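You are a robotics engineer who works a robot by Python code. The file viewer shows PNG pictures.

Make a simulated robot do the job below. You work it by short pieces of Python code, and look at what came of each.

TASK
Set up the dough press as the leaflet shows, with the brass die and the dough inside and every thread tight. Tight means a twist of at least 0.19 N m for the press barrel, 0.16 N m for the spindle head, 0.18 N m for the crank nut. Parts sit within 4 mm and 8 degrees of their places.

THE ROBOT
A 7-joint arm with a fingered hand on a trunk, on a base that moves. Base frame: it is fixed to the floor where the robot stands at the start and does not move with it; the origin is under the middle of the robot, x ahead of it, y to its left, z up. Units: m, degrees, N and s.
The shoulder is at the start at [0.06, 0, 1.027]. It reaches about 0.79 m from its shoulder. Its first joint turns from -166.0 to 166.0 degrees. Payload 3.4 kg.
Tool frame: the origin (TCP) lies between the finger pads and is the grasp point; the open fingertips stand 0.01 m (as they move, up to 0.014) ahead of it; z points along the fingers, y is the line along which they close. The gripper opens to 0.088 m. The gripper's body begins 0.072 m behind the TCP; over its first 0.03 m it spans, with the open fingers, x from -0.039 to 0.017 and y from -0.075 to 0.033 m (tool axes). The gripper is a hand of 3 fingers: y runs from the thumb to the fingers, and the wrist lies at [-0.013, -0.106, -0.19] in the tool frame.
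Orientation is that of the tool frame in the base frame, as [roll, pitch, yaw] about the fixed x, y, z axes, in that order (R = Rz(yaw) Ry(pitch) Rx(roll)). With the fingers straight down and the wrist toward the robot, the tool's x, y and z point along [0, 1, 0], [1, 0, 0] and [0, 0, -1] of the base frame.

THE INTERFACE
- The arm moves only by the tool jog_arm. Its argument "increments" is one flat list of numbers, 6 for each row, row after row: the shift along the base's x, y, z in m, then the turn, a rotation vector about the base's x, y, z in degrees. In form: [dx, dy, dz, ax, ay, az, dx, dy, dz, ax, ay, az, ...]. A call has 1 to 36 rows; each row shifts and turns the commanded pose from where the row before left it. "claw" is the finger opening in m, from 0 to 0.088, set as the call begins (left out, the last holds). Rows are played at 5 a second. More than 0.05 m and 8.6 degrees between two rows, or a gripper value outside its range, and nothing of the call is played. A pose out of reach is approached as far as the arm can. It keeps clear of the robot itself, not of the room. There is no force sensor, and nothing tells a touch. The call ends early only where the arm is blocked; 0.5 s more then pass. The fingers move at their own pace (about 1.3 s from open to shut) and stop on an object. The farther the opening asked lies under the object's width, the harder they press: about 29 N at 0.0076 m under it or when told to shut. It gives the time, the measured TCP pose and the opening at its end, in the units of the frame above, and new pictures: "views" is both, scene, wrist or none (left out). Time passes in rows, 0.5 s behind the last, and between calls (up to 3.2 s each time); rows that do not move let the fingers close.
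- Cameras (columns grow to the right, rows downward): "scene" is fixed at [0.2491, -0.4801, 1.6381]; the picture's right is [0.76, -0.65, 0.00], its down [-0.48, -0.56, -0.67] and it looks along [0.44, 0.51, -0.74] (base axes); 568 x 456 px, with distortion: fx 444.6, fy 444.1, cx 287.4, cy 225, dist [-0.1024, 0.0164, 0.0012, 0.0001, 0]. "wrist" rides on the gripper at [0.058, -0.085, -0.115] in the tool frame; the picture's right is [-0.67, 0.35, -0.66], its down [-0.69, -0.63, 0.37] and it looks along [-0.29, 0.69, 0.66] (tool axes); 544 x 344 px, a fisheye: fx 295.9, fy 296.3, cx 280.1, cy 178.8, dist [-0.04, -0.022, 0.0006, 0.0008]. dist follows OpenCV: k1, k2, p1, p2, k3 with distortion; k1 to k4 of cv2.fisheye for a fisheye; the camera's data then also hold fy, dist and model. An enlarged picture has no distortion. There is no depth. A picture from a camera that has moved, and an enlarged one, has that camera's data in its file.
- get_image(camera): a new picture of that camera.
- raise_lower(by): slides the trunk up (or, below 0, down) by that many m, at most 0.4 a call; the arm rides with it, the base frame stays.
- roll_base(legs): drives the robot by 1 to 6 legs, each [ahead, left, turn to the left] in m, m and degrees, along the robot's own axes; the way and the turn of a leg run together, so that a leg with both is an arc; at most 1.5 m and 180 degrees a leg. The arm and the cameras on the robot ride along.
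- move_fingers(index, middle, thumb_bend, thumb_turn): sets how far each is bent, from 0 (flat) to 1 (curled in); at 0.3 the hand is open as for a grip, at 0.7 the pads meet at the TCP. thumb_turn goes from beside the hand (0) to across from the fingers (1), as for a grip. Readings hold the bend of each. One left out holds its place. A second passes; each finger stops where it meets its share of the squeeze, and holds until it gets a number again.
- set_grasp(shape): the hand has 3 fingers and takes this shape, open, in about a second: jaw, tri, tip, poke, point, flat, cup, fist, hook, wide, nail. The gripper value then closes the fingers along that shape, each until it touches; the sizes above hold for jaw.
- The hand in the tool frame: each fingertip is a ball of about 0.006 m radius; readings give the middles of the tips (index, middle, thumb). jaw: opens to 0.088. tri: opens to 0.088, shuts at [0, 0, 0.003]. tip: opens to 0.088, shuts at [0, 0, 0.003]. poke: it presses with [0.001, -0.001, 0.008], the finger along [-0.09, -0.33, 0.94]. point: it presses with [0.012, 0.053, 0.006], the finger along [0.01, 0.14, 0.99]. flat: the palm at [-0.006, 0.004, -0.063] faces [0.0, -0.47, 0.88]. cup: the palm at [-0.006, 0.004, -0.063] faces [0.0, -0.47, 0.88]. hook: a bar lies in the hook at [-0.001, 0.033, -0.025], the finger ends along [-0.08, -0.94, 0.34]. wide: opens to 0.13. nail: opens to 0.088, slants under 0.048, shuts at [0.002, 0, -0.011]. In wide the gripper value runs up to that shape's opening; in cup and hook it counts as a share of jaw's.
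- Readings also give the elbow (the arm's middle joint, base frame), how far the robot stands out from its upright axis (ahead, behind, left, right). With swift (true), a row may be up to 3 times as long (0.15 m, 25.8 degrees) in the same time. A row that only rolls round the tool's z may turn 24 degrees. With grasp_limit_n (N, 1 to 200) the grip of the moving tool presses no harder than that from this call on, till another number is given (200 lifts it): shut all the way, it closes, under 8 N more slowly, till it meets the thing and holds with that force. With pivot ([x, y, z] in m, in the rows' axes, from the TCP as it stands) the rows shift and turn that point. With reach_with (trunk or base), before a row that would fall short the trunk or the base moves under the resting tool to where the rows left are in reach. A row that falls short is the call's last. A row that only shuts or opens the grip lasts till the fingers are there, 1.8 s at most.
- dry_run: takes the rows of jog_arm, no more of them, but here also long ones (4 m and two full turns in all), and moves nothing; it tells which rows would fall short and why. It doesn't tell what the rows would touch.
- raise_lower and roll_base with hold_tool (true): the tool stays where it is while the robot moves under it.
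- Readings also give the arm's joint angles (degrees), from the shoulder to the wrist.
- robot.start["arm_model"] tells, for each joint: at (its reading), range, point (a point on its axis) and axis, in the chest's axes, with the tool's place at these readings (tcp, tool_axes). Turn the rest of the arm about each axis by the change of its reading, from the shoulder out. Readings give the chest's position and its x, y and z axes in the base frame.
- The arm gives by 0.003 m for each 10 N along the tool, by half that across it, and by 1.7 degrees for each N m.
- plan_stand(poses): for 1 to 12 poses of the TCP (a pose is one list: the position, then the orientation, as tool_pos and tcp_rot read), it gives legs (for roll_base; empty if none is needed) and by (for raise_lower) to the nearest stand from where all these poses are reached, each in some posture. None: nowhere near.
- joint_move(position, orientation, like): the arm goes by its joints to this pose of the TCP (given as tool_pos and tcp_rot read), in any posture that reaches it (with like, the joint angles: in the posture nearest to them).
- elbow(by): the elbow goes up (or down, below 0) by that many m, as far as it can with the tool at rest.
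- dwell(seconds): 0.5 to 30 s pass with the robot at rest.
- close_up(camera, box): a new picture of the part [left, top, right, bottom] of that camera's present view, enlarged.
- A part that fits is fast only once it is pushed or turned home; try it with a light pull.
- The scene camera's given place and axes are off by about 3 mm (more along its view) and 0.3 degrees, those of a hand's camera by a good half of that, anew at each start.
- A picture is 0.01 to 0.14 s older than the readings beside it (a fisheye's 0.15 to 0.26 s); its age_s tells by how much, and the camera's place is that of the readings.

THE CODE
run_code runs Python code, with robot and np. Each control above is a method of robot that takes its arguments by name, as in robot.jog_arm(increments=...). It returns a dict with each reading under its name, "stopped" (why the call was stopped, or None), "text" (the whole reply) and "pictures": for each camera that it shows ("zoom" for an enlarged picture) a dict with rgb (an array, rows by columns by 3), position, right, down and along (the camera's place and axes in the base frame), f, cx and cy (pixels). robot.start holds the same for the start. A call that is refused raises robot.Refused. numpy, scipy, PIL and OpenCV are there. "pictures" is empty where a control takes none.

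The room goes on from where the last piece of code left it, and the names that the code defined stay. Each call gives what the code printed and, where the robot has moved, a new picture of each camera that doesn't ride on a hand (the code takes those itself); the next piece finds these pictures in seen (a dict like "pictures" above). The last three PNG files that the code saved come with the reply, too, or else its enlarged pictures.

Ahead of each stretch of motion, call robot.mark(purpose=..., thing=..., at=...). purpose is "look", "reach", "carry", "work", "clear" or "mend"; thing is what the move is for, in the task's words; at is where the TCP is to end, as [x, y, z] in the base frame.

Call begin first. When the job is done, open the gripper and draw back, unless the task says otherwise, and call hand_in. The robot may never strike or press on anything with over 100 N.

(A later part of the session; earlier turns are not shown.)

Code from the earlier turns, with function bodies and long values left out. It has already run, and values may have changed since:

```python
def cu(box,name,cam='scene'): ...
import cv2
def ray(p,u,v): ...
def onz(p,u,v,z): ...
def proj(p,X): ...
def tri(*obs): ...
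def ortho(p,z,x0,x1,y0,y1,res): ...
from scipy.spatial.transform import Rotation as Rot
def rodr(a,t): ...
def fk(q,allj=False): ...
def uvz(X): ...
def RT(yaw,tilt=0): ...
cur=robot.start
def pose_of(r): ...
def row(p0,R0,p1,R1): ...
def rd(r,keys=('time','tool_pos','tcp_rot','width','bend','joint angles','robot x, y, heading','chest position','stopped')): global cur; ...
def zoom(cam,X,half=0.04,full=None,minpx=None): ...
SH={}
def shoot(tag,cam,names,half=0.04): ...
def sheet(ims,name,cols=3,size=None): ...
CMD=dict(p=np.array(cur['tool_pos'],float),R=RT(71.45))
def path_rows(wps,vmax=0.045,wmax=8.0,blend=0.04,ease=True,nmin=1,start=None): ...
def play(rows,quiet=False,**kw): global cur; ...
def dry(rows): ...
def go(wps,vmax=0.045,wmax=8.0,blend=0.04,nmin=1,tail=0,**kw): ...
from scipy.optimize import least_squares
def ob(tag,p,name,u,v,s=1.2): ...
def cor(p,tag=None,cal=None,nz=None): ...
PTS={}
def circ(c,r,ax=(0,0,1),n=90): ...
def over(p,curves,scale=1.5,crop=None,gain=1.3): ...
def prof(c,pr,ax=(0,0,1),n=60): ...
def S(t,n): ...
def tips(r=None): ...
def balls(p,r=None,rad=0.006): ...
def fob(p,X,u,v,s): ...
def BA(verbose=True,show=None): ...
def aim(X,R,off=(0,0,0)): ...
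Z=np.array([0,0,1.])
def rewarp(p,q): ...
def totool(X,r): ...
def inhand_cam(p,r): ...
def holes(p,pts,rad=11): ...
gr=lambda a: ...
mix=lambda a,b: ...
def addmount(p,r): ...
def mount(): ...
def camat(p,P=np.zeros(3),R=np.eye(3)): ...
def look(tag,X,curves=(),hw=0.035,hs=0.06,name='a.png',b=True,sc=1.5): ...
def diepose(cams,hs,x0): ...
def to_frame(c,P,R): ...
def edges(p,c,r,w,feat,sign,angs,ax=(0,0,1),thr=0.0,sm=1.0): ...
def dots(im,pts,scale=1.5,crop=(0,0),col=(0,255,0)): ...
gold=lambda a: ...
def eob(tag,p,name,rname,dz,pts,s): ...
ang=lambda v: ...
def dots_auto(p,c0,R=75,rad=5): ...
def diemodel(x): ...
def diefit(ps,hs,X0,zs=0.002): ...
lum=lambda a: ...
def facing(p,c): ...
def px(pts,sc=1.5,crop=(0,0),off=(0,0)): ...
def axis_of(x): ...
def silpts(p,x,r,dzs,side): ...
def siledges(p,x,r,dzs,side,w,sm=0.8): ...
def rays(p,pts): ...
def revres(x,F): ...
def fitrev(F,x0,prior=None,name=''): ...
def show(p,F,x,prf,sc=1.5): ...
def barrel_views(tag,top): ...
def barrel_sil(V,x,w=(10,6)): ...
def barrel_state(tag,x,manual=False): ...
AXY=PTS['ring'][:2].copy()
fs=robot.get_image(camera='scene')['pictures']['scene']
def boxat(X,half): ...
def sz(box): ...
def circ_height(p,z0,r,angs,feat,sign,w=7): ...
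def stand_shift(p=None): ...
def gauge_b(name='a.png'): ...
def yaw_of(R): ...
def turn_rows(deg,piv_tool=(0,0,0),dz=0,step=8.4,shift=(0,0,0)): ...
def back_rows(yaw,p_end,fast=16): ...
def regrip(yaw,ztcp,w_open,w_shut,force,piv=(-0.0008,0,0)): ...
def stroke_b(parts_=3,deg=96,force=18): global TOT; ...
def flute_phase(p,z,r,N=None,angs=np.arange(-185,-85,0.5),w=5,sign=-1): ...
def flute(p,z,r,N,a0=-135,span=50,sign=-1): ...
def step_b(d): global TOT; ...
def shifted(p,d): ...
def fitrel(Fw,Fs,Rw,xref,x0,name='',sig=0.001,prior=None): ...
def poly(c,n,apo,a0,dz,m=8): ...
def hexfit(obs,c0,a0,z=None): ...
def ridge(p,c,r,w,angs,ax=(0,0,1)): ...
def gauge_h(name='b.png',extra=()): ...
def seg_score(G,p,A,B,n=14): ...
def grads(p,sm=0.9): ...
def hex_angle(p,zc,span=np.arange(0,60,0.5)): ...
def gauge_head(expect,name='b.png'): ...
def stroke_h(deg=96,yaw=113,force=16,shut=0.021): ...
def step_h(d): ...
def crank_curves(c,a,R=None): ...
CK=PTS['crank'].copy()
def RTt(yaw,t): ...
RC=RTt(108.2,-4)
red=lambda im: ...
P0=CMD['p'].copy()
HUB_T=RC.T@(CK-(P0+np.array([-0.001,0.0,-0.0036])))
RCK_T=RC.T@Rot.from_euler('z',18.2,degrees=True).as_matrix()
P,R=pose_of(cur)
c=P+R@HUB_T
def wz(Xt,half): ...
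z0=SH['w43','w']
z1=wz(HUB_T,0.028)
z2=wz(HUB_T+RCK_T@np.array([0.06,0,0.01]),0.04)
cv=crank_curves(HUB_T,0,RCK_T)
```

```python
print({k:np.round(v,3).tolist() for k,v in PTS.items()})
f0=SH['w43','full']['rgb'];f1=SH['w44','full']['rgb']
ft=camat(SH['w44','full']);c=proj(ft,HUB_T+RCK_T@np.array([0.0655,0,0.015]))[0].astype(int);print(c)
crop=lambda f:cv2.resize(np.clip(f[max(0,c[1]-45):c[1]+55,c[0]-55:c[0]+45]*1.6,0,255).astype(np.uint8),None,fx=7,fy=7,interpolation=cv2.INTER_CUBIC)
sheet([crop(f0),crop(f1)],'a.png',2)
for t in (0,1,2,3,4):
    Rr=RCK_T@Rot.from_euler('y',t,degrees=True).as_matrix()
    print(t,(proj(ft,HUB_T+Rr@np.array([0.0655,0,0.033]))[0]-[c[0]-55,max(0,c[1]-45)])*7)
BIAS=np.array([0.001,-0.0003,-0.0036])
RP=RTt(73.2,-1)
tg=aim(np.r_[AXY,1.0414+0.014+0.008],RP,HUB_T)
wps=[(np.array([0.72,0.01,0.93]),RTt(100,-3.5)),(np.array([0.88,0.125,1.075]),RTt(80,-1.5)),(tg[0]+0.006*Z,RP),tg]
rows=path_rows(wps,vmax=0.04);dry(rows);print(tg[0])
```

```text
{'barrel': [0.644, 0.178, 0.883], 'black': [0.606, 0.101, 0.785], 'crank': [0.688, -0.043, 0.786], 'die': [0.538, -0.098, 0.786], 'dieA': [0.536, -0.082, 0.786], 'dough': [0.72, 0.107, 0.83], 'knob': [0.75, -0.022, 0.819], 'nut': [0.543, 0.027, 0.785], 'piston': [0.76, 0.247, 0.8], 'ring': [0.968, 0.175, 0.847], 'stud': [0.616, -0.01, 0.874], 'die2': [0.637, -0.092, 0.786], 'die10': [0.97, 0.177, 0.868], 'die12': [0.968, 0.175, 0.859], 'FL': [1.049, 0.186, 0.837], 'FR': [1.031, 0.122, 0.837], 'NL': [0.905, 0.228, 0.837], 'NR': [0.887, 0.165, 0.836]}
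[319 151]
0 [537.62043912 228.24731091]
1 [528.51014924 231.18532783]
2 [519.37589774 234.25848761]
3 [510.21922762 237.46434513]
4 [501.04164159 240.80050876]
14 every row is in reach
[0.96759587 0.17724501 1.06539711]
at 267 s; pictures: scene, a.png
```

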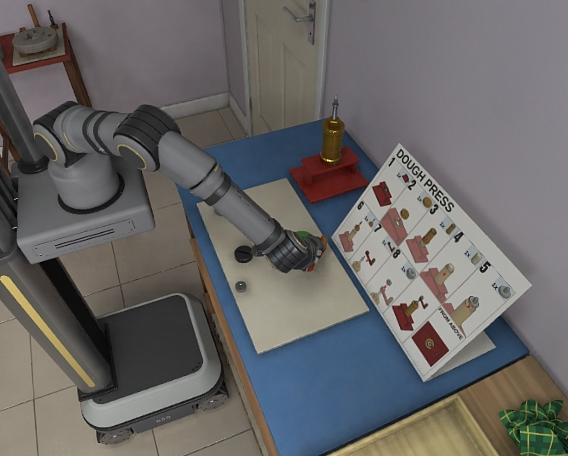

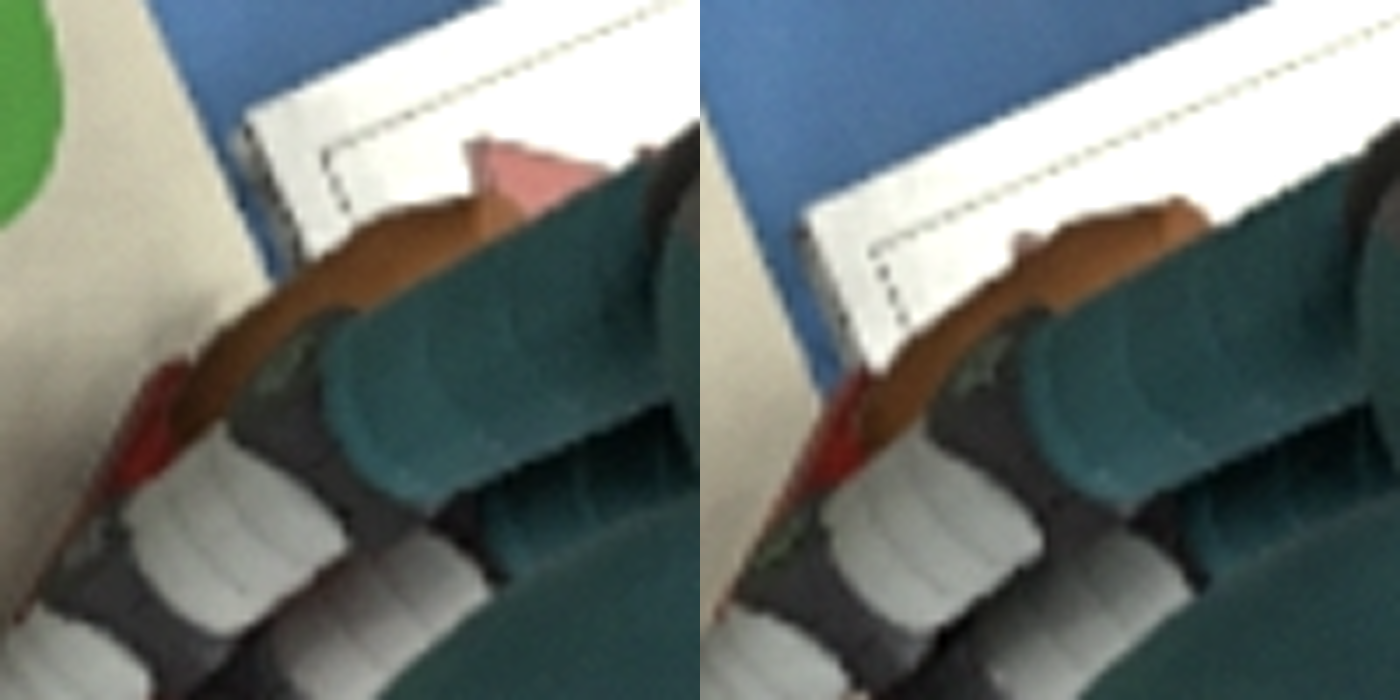

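```python
RCK_T=RCK_T@Rot.from_euler('y',1.7,degrees=True).as_matrix()
Rz=lambda a:Rot.from_euler('z',a,degrees=True).as_matrix()
RP=Rz(-17)@RCK_T.T
print(Rot.from_matrix(RP).as_euler('xyz',degrees=True), onz(fs,332,235,0.765))
tg=aim(np.r_[AXY,1.0414+0.014+0.006],RP,HUB_T)
wps=[(np.array([0.72,0.01,0.93]),RTt(100,-4.5)),(np.array([0.88,0.125,1.072]),RTt(80,-5.5)),(tg[0]+0.008*Z,RP),tg]
rows=path_rows(wps,vmax=0.035);r=dry(rows);print(tg[0])
if 'every row' in r['text']:
    robot.mark(purpose='carry',thing='crank',at=[float(v) for v in tg[0]+BIAS])
    play(rows+[[0]*6])
    P,R=pose_of(cur);c=P+R@HUB_T
    look('w45',c-0.015*Z,crank_curves(c,0,R@RCK_T)+prof(np.r_[AXY,1.0414],[(0.003,0),(0.003,-0.012),(0.0085,-0.0258)],n=30),0.035,0.06,b=False)
```

```text
[1.74300000e+02 1.27222187e-14 7.30000000e+01] [0.83160263 0.01752368 0.765     ]
16 every row is in reach
[0.96772705 0.17720532 1.06339329]
{'time': 270.6, 'tool_pos': [0.9673, 0.1772, 1.0586], 'tcp_rot': [174.4, 0.2, 73.5], 'width': 0.0188, 'bend': [0.62, 0.61, 0.62, 1.0], 'fingertips': [[0.0051, 0.0149, 0.0022], [-0.0088, 0.0161, 0.0025], [-0.0003, -0.014, 0.0026]], 'joint angles': [-8.1, 37.6, -11.2, 70.9, 13.9, 29.9, -9.7], 'stopped': None}
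   meas-cmd mm [-0.4 -0.  -4.8] deg [-0.16  0.15  0.5 ] w 0.0188 t 270.6
   cam-cmd mm [-0.4 -0.5 -4.4] [-0.12  0.13  0.45]
at 271 s; pictures: scene, a.png
```

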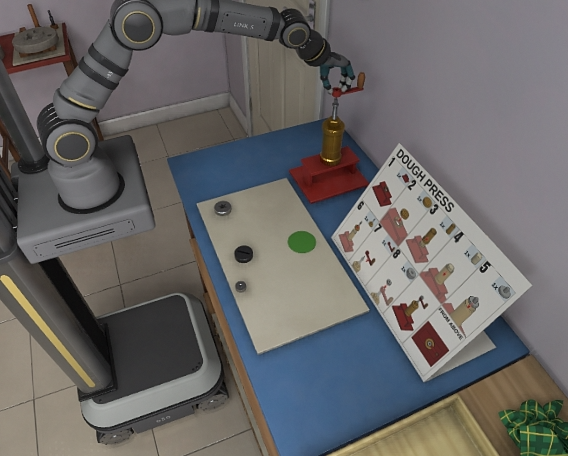

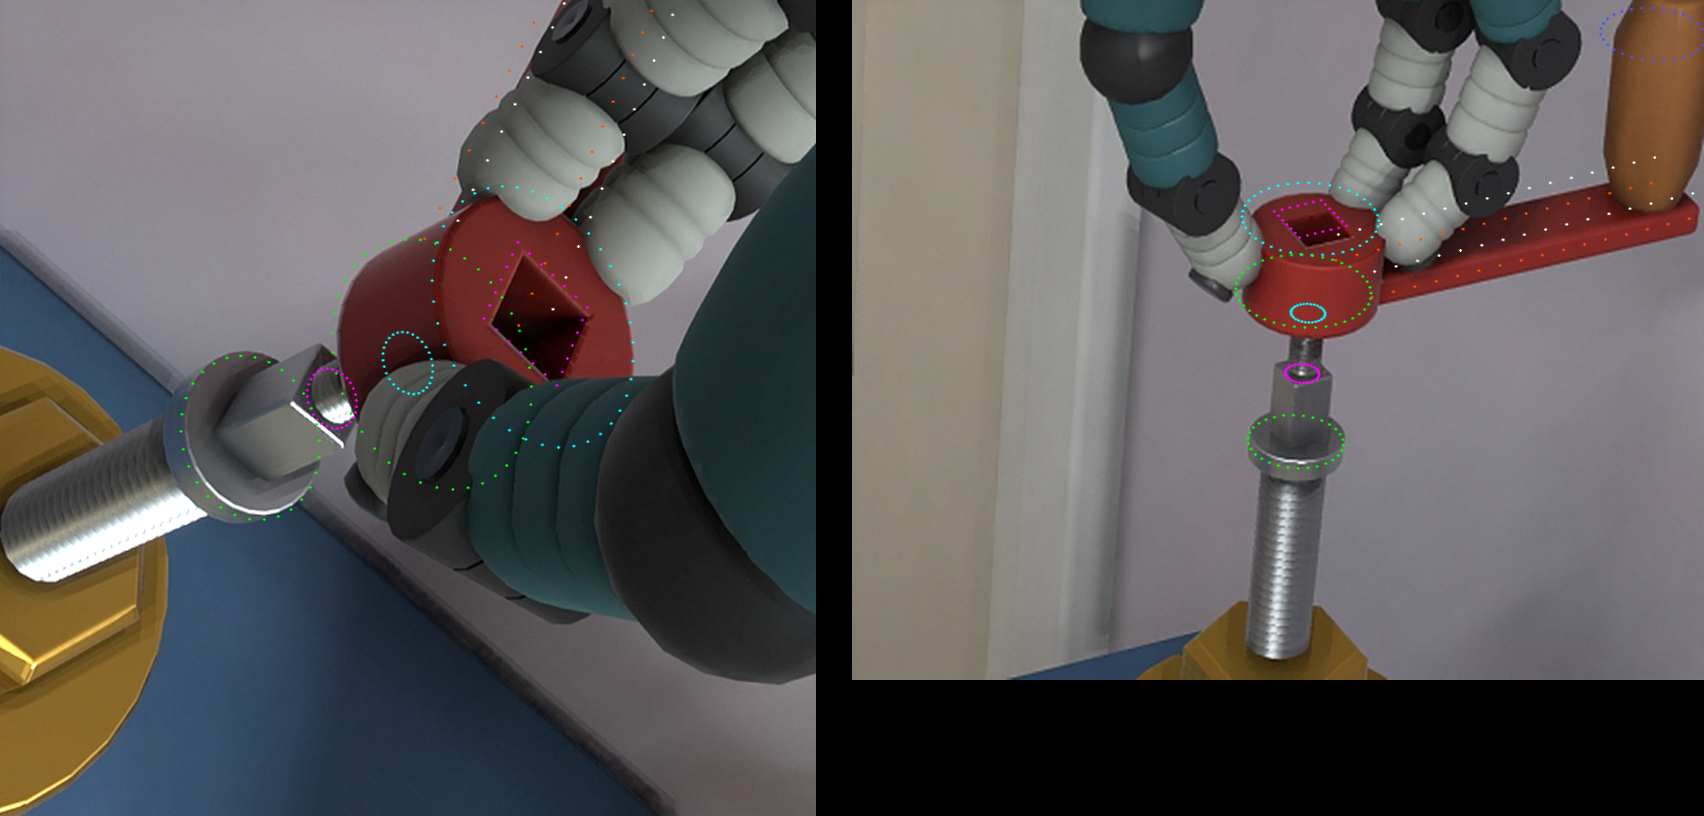

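```python
C0=np.r_[AXY,1.04]
s1=sz(boxat(C0,0.027));s2=sz(boxat(C0+np.array([0.035,-0.011,0.025]),0.056))
w1=cor(zoom('wrist',np.r_[AXY,1.037],0.027));w2=cor(zoom('wrist',C0+np.array([0.06,-0.018,0.03]),0.04))
sheet([over(z,[],2,gain=1.6) for z in (s1,)],'a.png',2)
sheet([over(z,[],2,gain=1.6) for z in (w1,)],'b.png',2)
sheet([over(z,[],1.5,gain=1.6) for z in (s2,w2)],'c.png',2)
print(s1['rgb'].shape,s2['rgb'].shape,w1['rgb'].shape,w2['rgb'].shape)
```

```text
(453, 568, 3) (453, 568, 3) (544, 544, 3) (544, 544, 3)
at 271 s; pictures: a.png, b.png, c.png
```

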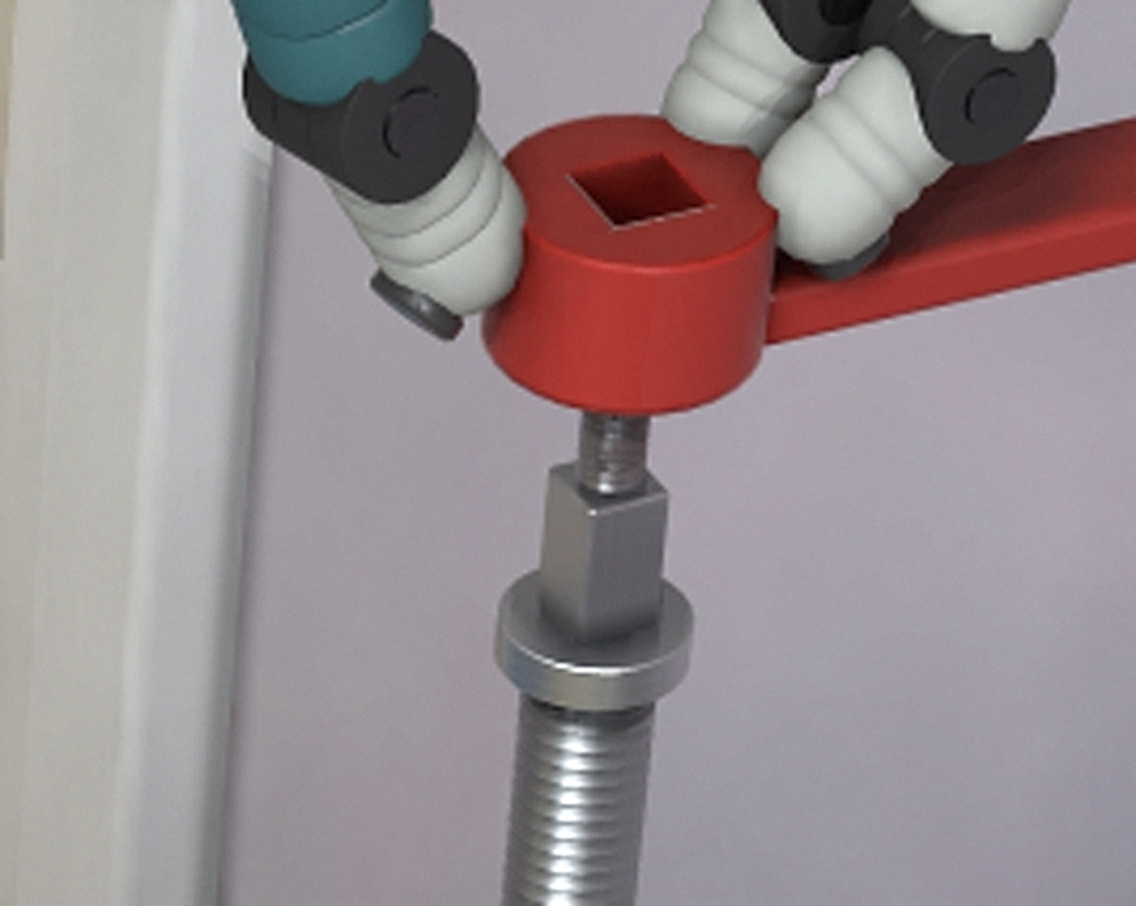

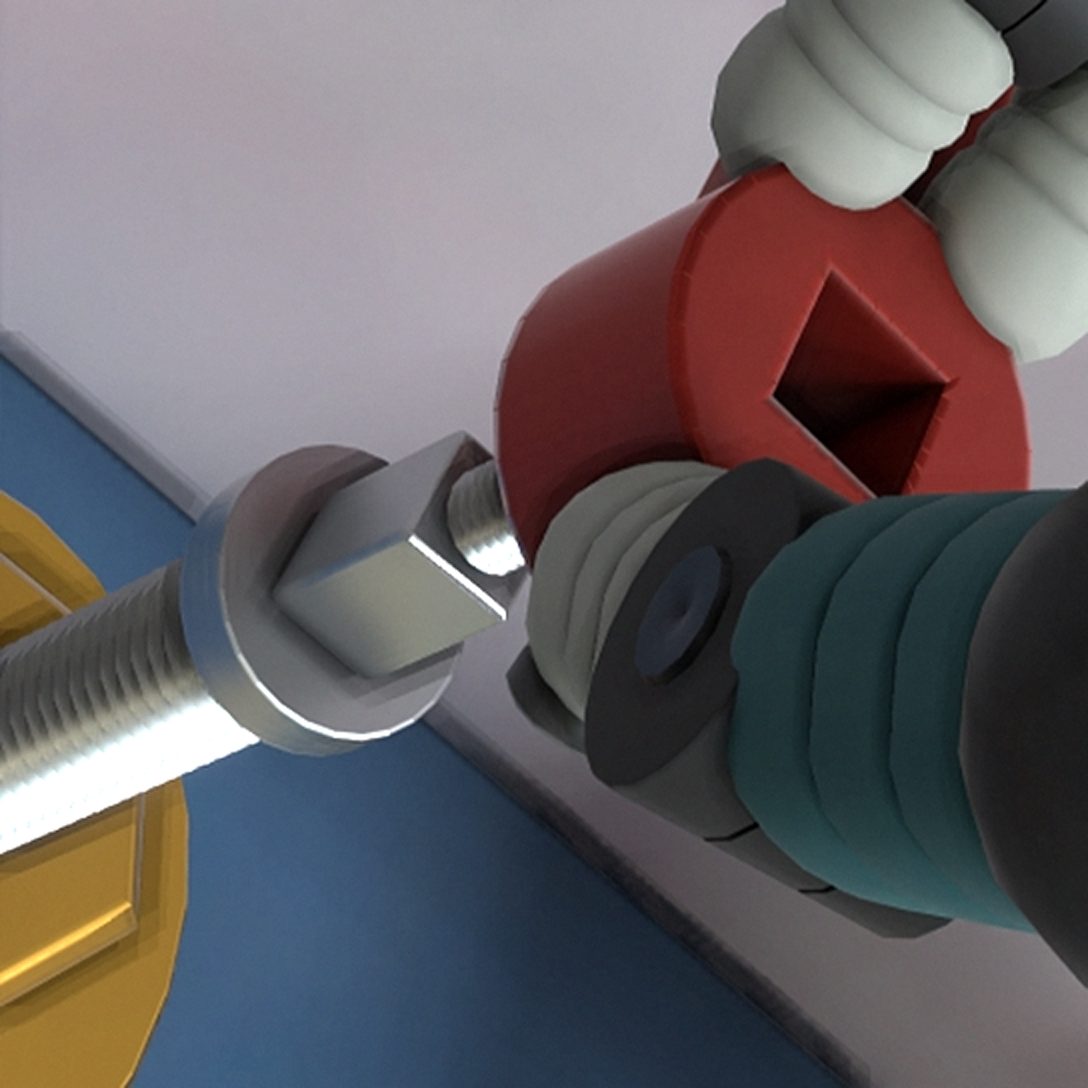

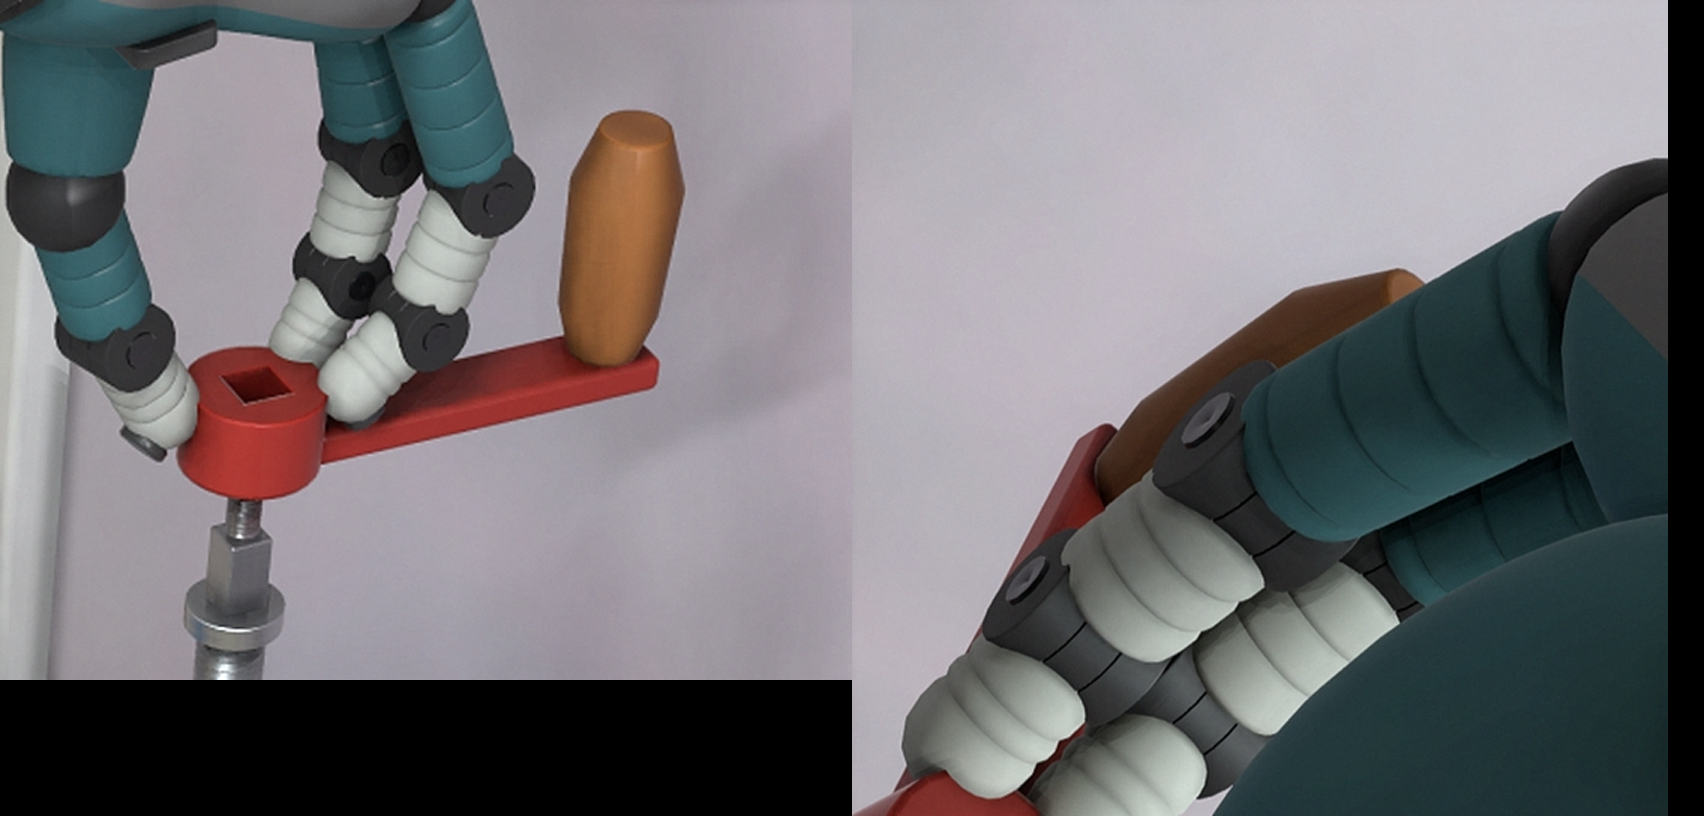

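```python
def sqc(h,z=0): return np.array([[h,h,z],[-h,h,z],[-h,-h,z],[h,-h,z]],float)
def near(p,Xs,uv):
    q=proj(p,Xs);return q[np.linalg.norm(q-uv,axis=1).argmin()]-uv
def ck_fit(ob,x0,extra=None,verbose=True):
    # x: shaft top xyz,yaw,a | hub top xyz, rotvec(3) after Rz(-17), b | cam shift 3
    def f(x):
        S=x[:3];Rs=Rz(np.degrees(x[3]));H=x[5:8];Rh=Rot.from_rotvec(x[8:11]).as_matrix()@Rz(-17);o=[]
        for p,isw,kind,uvs in ob:
            q=shifted(p,x[12:15]) if isw else p;k=np.linalg.norm(H-q['position'])/q['f']/0.00012
            if kind=='hole': Xs=H+sqc(x[11])@Rh.T
            elif kind=='sq': Xs=S+sqc(x[4])@Rs.T
            elif kind=='sqb': Xs=S+sqc(x[4],-x[15])@Rs.T
            elif kind=='knob': Xs=(H+Rh@np.array([0.0655,0,0.033]))[None];k*=0.25
            elif kind=='rimb':
                a=Rh[:,2];o+=list(revres(np.r_[H,a[0]/a[2],a[1]/a[2]],[(q,'rim',x[16],-x[17],uvs)])[0]/0.00012*np.sqrt(4/len(uvs)));continue
            elif kind=='line':
                A=proj(q,H+np.array([[0.012,-0.0066,-x[17]],[0.072,-0.0066,-x[17]]])@Rh.T);n=(A[1]-A[0])[::-1]*[1,-1];n/=np.linalg.norm(n)
                o+=list(((uvs-A[0])@n)*k*0.5);continue
            for uv in uvs: o+=list(near(q,Xs,uv)*k)
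        o+=list(x[12:15]/0.001)+list((S[:2]-AXY)/0.0005)+[(x[16]-0.0118)/0.0003,(x[17]-0.014)/0.0004]
        return np.array(o)
    s=least_squares(f,x0,x_scale=[1e-3]*3+[.02,1e-3]+[1e-3]*3+[.02]*3+[1e-3]*7,loss='soft_l1');x=s.x;Cv=np.linalg.pinv(s.jac.T@s.jac);sd=np.sqrt(np.diag(Cv))
    Rh=Rot.from_rotvec(x[8:11]).as_matrix()@Rz(-17);B=x[5:8]-Rh[:,2]*x[17]
    print('shaft',x[:3].round(4),'yaw',np.degrees(x[3]).round(1),'+-',np.degrees(sd[3]).round(1),'size',(2e3*x[4]).round(2),'len',(x[15]*1e3).round(1))
    print('hub top',x[5:8].round(4),'rot',np.degrees(x[8:11]).round(2),'+-',np.degrees(sd[8:11]).round(2),'hole',(2e3*x[11]).round(2),'r,h',(x[16:18]*1e3).round(2))
    print('bottom - shaft top mm',((B-x[:3])*1e3).round(2),'top - shaft',((x[5:8]-x[:3])*1e3).round(2),'cam',(x[12:15]*1e3).round(1),'rms',s.fun.std().round(2))
    return x
P,R=pose_of(cur);Hc=np.array([0.9685,0.1755,1.0595])
Es=edges(s1,Hc-0.014*Z,0.0118,9,red,-1,np.arange(-190,-80,5));Ew=edges(w1,Hc-0.014*Z,0.0118,14,red,-1,np.arange(85,160,5))
ob=[(s1,0,'hole',px([(568,177),(664,153),(712,206),(612,227)],2)),(s1,0,'sq',px([(551,469),(593,511),(668,490)],2)),
    (w1,1,'hole',px([(832,267),(768,399),(955,383)],2)),(w1,1,'sq',px([(464,433),(410,538),(506,617)],2)),(w1,1,'sqb',px([(275,597),(366,678)],2)),
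    (s2,0,'knob',px([(637,129)])),(s1,0,'rimb',Es),(w1,1,'rimb',Ew),(s2,0,'line',px([(324,463),(655,386)]))]
x0=np.r_[AXY,1.0294,np.radians(-17),0.004,Hc,0,0,0,0.0046,0,0,0,0.013,0.0118,0.014]
xk=ck_fit(ob,x0)
Rh=Rot.from_rotvec(xk[8:11]).as_matrix()@Rz(-17)
cv=crank_curves(xk[5:8],0,Rh)+[poly(xk[:3],4,xk[4],np.degrees(xk[3]),0,6)]
sheet([dots(over(s1,cv),Es),dots(over(shifted(w1,xk[12:15]),cv),Ew),over(s2,cv),over(shifted(w2,xk[12:15]),cv)],'a.png',2)
```

```text
shaft [0.9683 0.1753 1.0301] yaw -15.5 +- 1.0 size 7.21 len 13.0
hub top [0.9669 0.1737 1.0589] rot [-0.57 -0.67 -1.69] +- [0.75 0.53 0.65] hole 8.98 r,h [11.98 13.46]
bottom - shaft top mm [-1.24 -1.75 15.35] top - shaft [-1.4  -1.62 28.81] cam [ 0.6 -1.2 -1. ] rms 0.98
at 271 s; pictures: a.png
```

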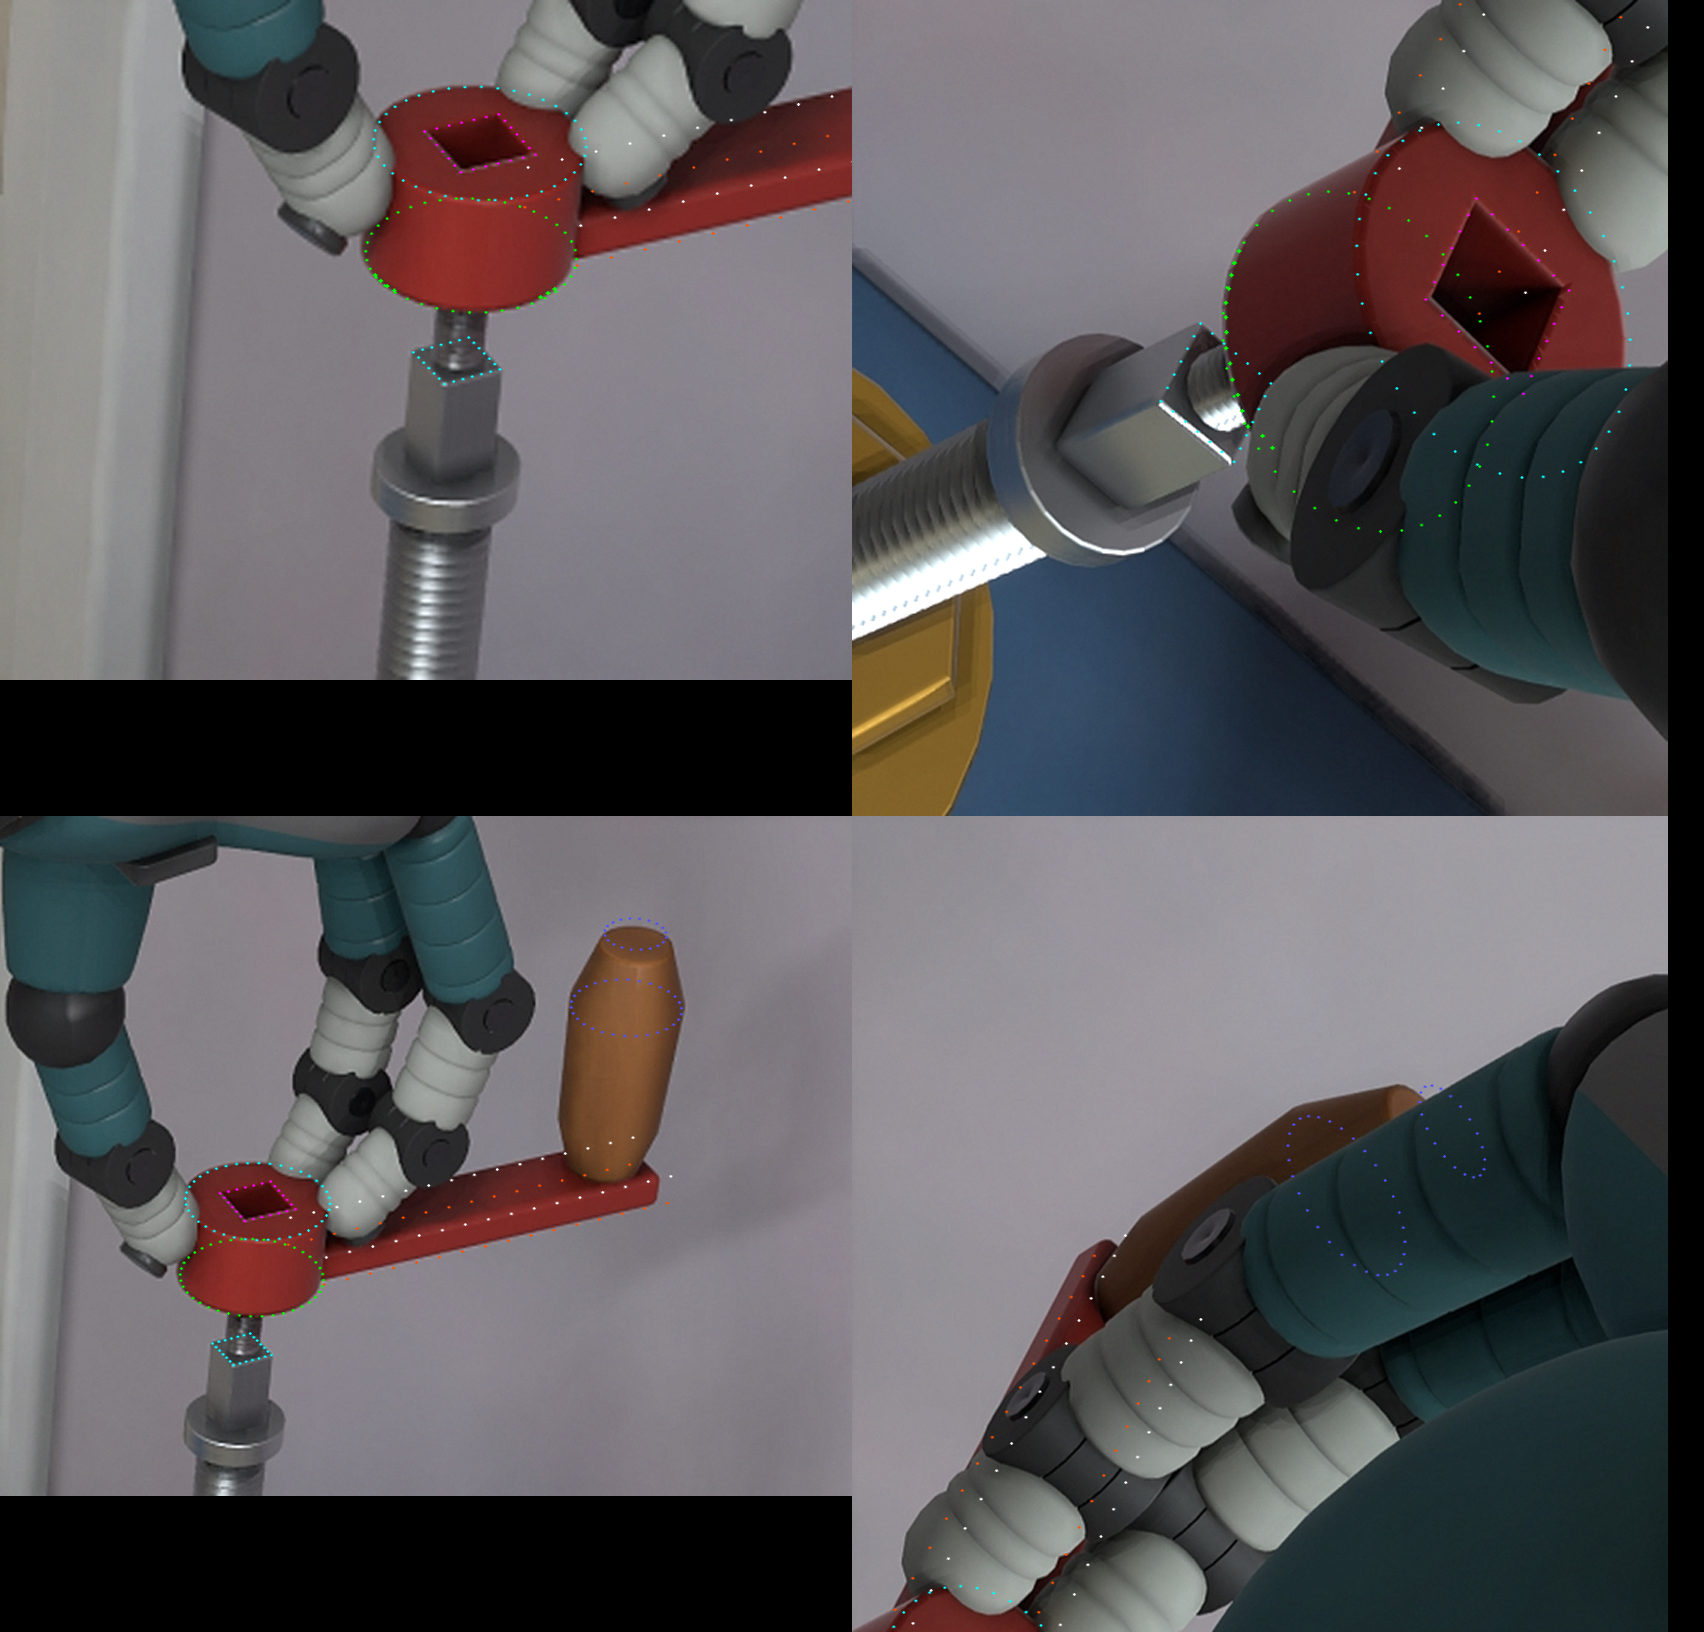

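```python
def ck_fit2(ob,x0):
    def f(x):
        S=x[:3];Rs=Rz(np.degrees(x[3]));H=x[5:8];Rh=Rot.from_rotvec(x[8:11]).as_matrix()@Rz(-17);o=[];L,w,zt,Lk,hk,rk=x[18:24];h=x[17];a=Rh[:,2]
        for p,isw,kind,uvs in ob:
            q=shifted(p,x[12:15]) if isw else p;k=np.linalg.norm(H-q['position'])/q['f']/0.00012
            if kind=='hole': Xs=H+sqc(x[11])@Rh.T
            elif kind=='sq': Xs=S+sqc(x[4])@Rs.T
            elif kind=='sqb': Xs=S+sqc(x[4],-x[15])@Rs.T
            elif kind=='knob': Xs=(H+Rh@np.array([Lk,0,hk]))[None]
            elif kind=='end':
                for (sy,top),uv in uvs: o+=list((proj(q,H+Rh@np.array([L,sy*w,zt if top else -h]))[0]-uv)*k*0.5)
                continue
            elif kind=='rimk':
                o+=list(revres(np.r_[H+Rh@np.array([Lk,0,hk]),a[0]/a[2],a[1]/a[2]],[(q,'rim',rk,0,uvs)])[0]/0.00012*np.sqrt(3/len(uvs)));continue
            elif kind=='rimb':
                o+=list(revres(np.r_[H,a[0]/a[2],a[1]/a[2]],[(q,'rim',x[16],-h,uvs)])[0]/0.00012*np.sqrt(4/len(uvs)));continue
            elif kind[0]=='line':
                z=zt if kind[2] else -h
                A=proj(q,H+np.array([[0.012,kind[1]*w,z],[0.072,kind[1]*w,z]])@Rh.T);n=(A[1]-A[0])[::-1]*[1,-1];n/=np.linalg.norm(n)
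                o+=list(((uvs-A[0])@n)*k);continue
            for uv in uvs: o+=list(near(q,Xs,uv)*k)
        o+=list(x[12:15]/0.001)+list((S[:2]-AXY)/0.0005)+[(x[16]-0.0118)/0.0003,(x[17]-0.014)/0.0004]+list((x[18:24]-x0[18:24])/0.002)
        return np.array(o)
    s=least_squares(f,x0,x_scale=[1e-3]*3+[.02,1e-3]+[1e-3]*3+[.02]*3+[1e-3]*13,loss='soft_l1');x=s.x;Cv=np.linalg.pinv(s.jac.T@s.jac);sd=np.sqrt(np.diag(Cv))
    Rh=Rot.from_rotvec(x[8:11]).as_matrix()@Rz(-17);B=x[5:8]-Rh[:,2]*x[17]
    print('shaft',x[:3].round(4),'yaw',np.degrees(x[3]).round(1),'+-',np.degrees(sd[3]).round(1),'size',(2e3*x[4]).round(2),'len',(x[15]*1e3).round(1))
    print('hub top',x[5:8].round(4),'rot',np.degrees(x[8:11]).round(2),'+-',np.degrees(sd[8:11]).round(2),'hole',(2e3*x[11]).round(2),'r,h',(x[16:18]*1e3).round(2),(x[18:]*1e3).round(1))
    print('bottom - shaft top mm',((B-x[:3])*1e3).round(2),'top - shaft',((x[5:8]-x[:3])*1e3).round(2),'cam',(x[12:15]*1e3).round(1),'rms',s.fun.std().round(2))
    return x
o2=(852,0)
ob2=ob[:5]+[(s2,0,'knob',px([(637,129)])),(s1,0,'rimb',Es),(w1,1,'rimb',Ew),(s2,0,('line',-1,0),px([(324,463),(655,386)])),(s1,0,('line',-1,0),px([(767,343),(1134,263)],2)),
  (s2,0,'end',list(zip([(-1,0),(-1,1),(1,1)],px([(657,386),(659,361),(644,345)])))),(w2,1,'end',list(zip([(1,1),(1,0)],px([(1116,427),(1098,428)],off=o2)))),
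  (w2,1,('line',1,0),px([(897,785),(1020,560)],off=o2)),(w1,1,('line',1,0),px([(700,195),(718,160)],2)),(s2,0,('line',1,1),px([(470,356),(560,337)])),
  (w2,1,'rimk',px([(1385,295),(1389,276),(1400,269),(1412,274),(1422,288)],off=o2)),(s2,0,'rimk',px([(601,130),(673,130),(637,111),(637,149)]))]
xk=ck_fit2(ob2,np.r_[xk,0.072,0.0062,-0.009,0.0655,0.032,0.0055])
Rh=Rot.from_rotvec(xk[8:11]).as_matrix()@Rz(-17)
cv=crank_curves(xk[5:8],0,Rh)+[poly(xk[:3],4,xk[4],np.degrees(xk[3]),0,6)]
sheet([dots(over(s1,cv),Es),dots(over(shifted(w1,xk[12:15]),cv),Ew),over(s2,cv),over(shifted(w2,xk[12:15]),cv)],'a.png',2)
```

```text
shaft [0.9684 0.1754 1.0301] yaw -15.5 +- 1.1 size 7.24 len 13.1
hub top [0.967  0.1738 1.0589] rot [ 0.04 -0.34 -1.01] +- [0.38 0.2  0.16] hole 8.97 r,h [11.98 13.49] [72.8  6.5 -8.8 66.2 30.9  5.9]
bottom - shaft top mm [-1.25 -1.58 15.36] top - shaft [-1.33 -1.59 28.85] cam [ 0.1 -0.6 -0.2] rms 2.58
at 271 s; pictures: a.png
```

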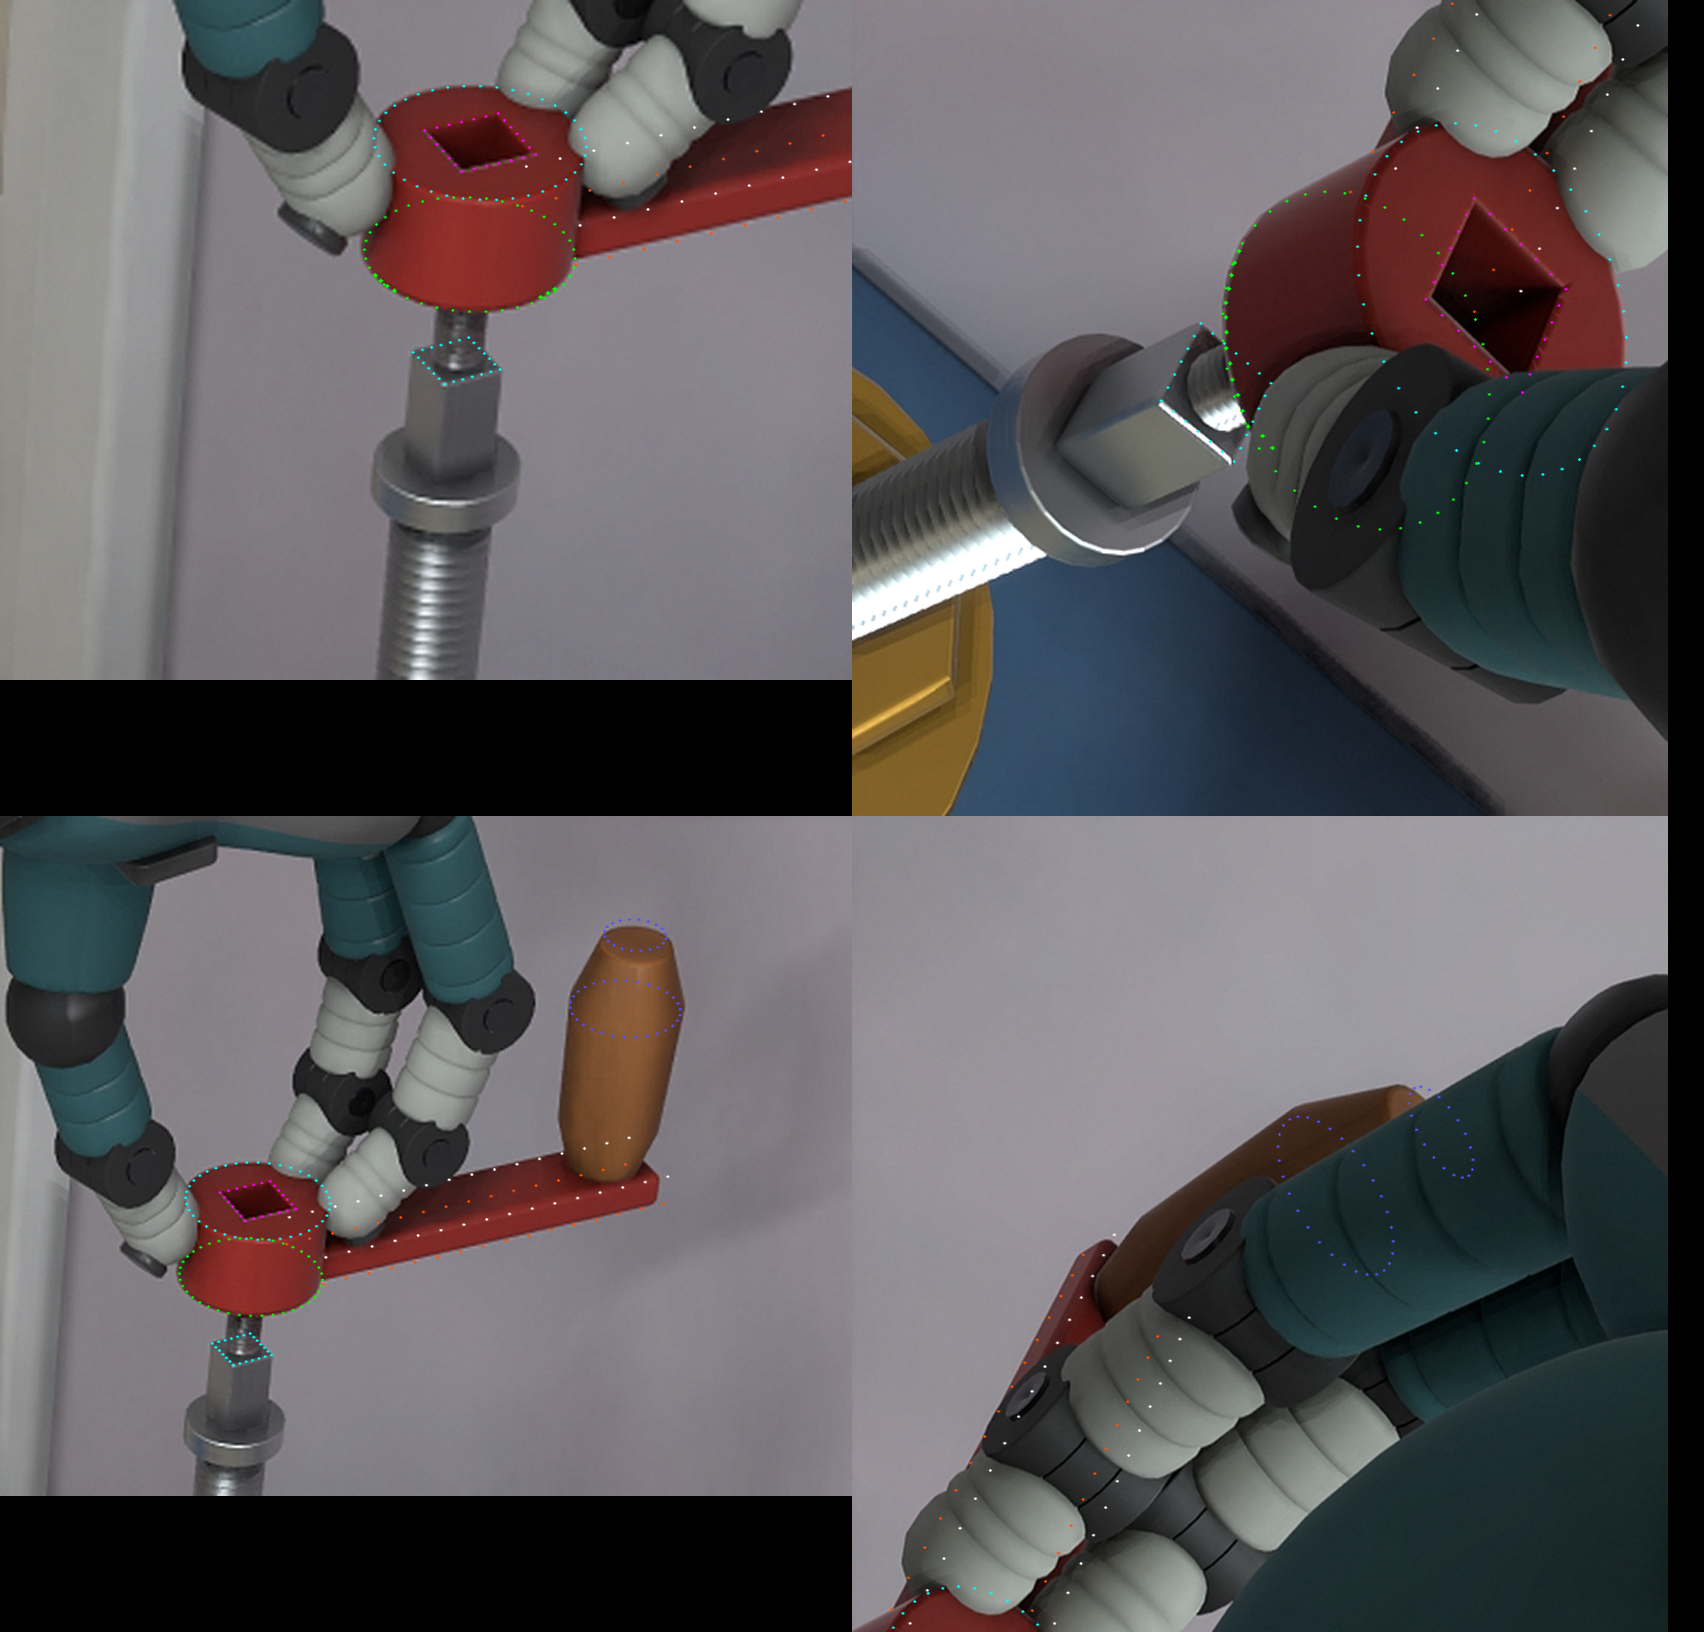

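```python
R1=Rz(1.6)@CMD['R'];hub=CMD['p']+CMD['R']@HUB_T
p1=hub+np.array([0.0013,0.0016,-0.002])-R1@HUB_T
robot.mark(purpose='carry',thing='crank',at=[float(v) for v in p1-0.0105*Z+BIAS])
rows=[row(CMD['p'],CMD['R'],p1,R1),[0,0,-0.002,0,0,0],[0,0,-0.0035,0,0,0],[0,0,-0.0035,0,0,0],[0,0,-0.0015,0,0,0],[0]*6]
play(rows)
s1=sz(boxat(C0-0.005*Z,0.027));w1=cor(zoom('wrist',np.r_[AXY,1.034],0.027))
sheet([over(z,[],2,gain=1.6) for z in (s1,)],'a.png',2)
sheet([over(z,[],2,gain=1.6) for z in (w1,)],'b.png',2)
```

```text
{'time': 272.0, 'tool_pos': [0.9693, 0.1787, 1.0468], 'tcp_rot': [174.5, 0.2, 74.9], 'width': 0.0188, 'bend': [0.62, 0.61, 0.62, 1.0], 'fingertips': [[0.0051, 0.0149, 0.0022], [-0.0088, 0.0161, 0.0025], [-0.0003, -0.014, 0.0026]], 'joint angles': [-6.7, 38.6, -9.3, 71.4, 14.8, 28.3, -12.3], 'stopped': None}
   meas-cmd mm [ 0.3 -0.1 -4.1] deg [-0.14  0.25  0.3 ] w 0.0188 t 272.0
at 272 s; pictures: scene, a.png, b.png
```

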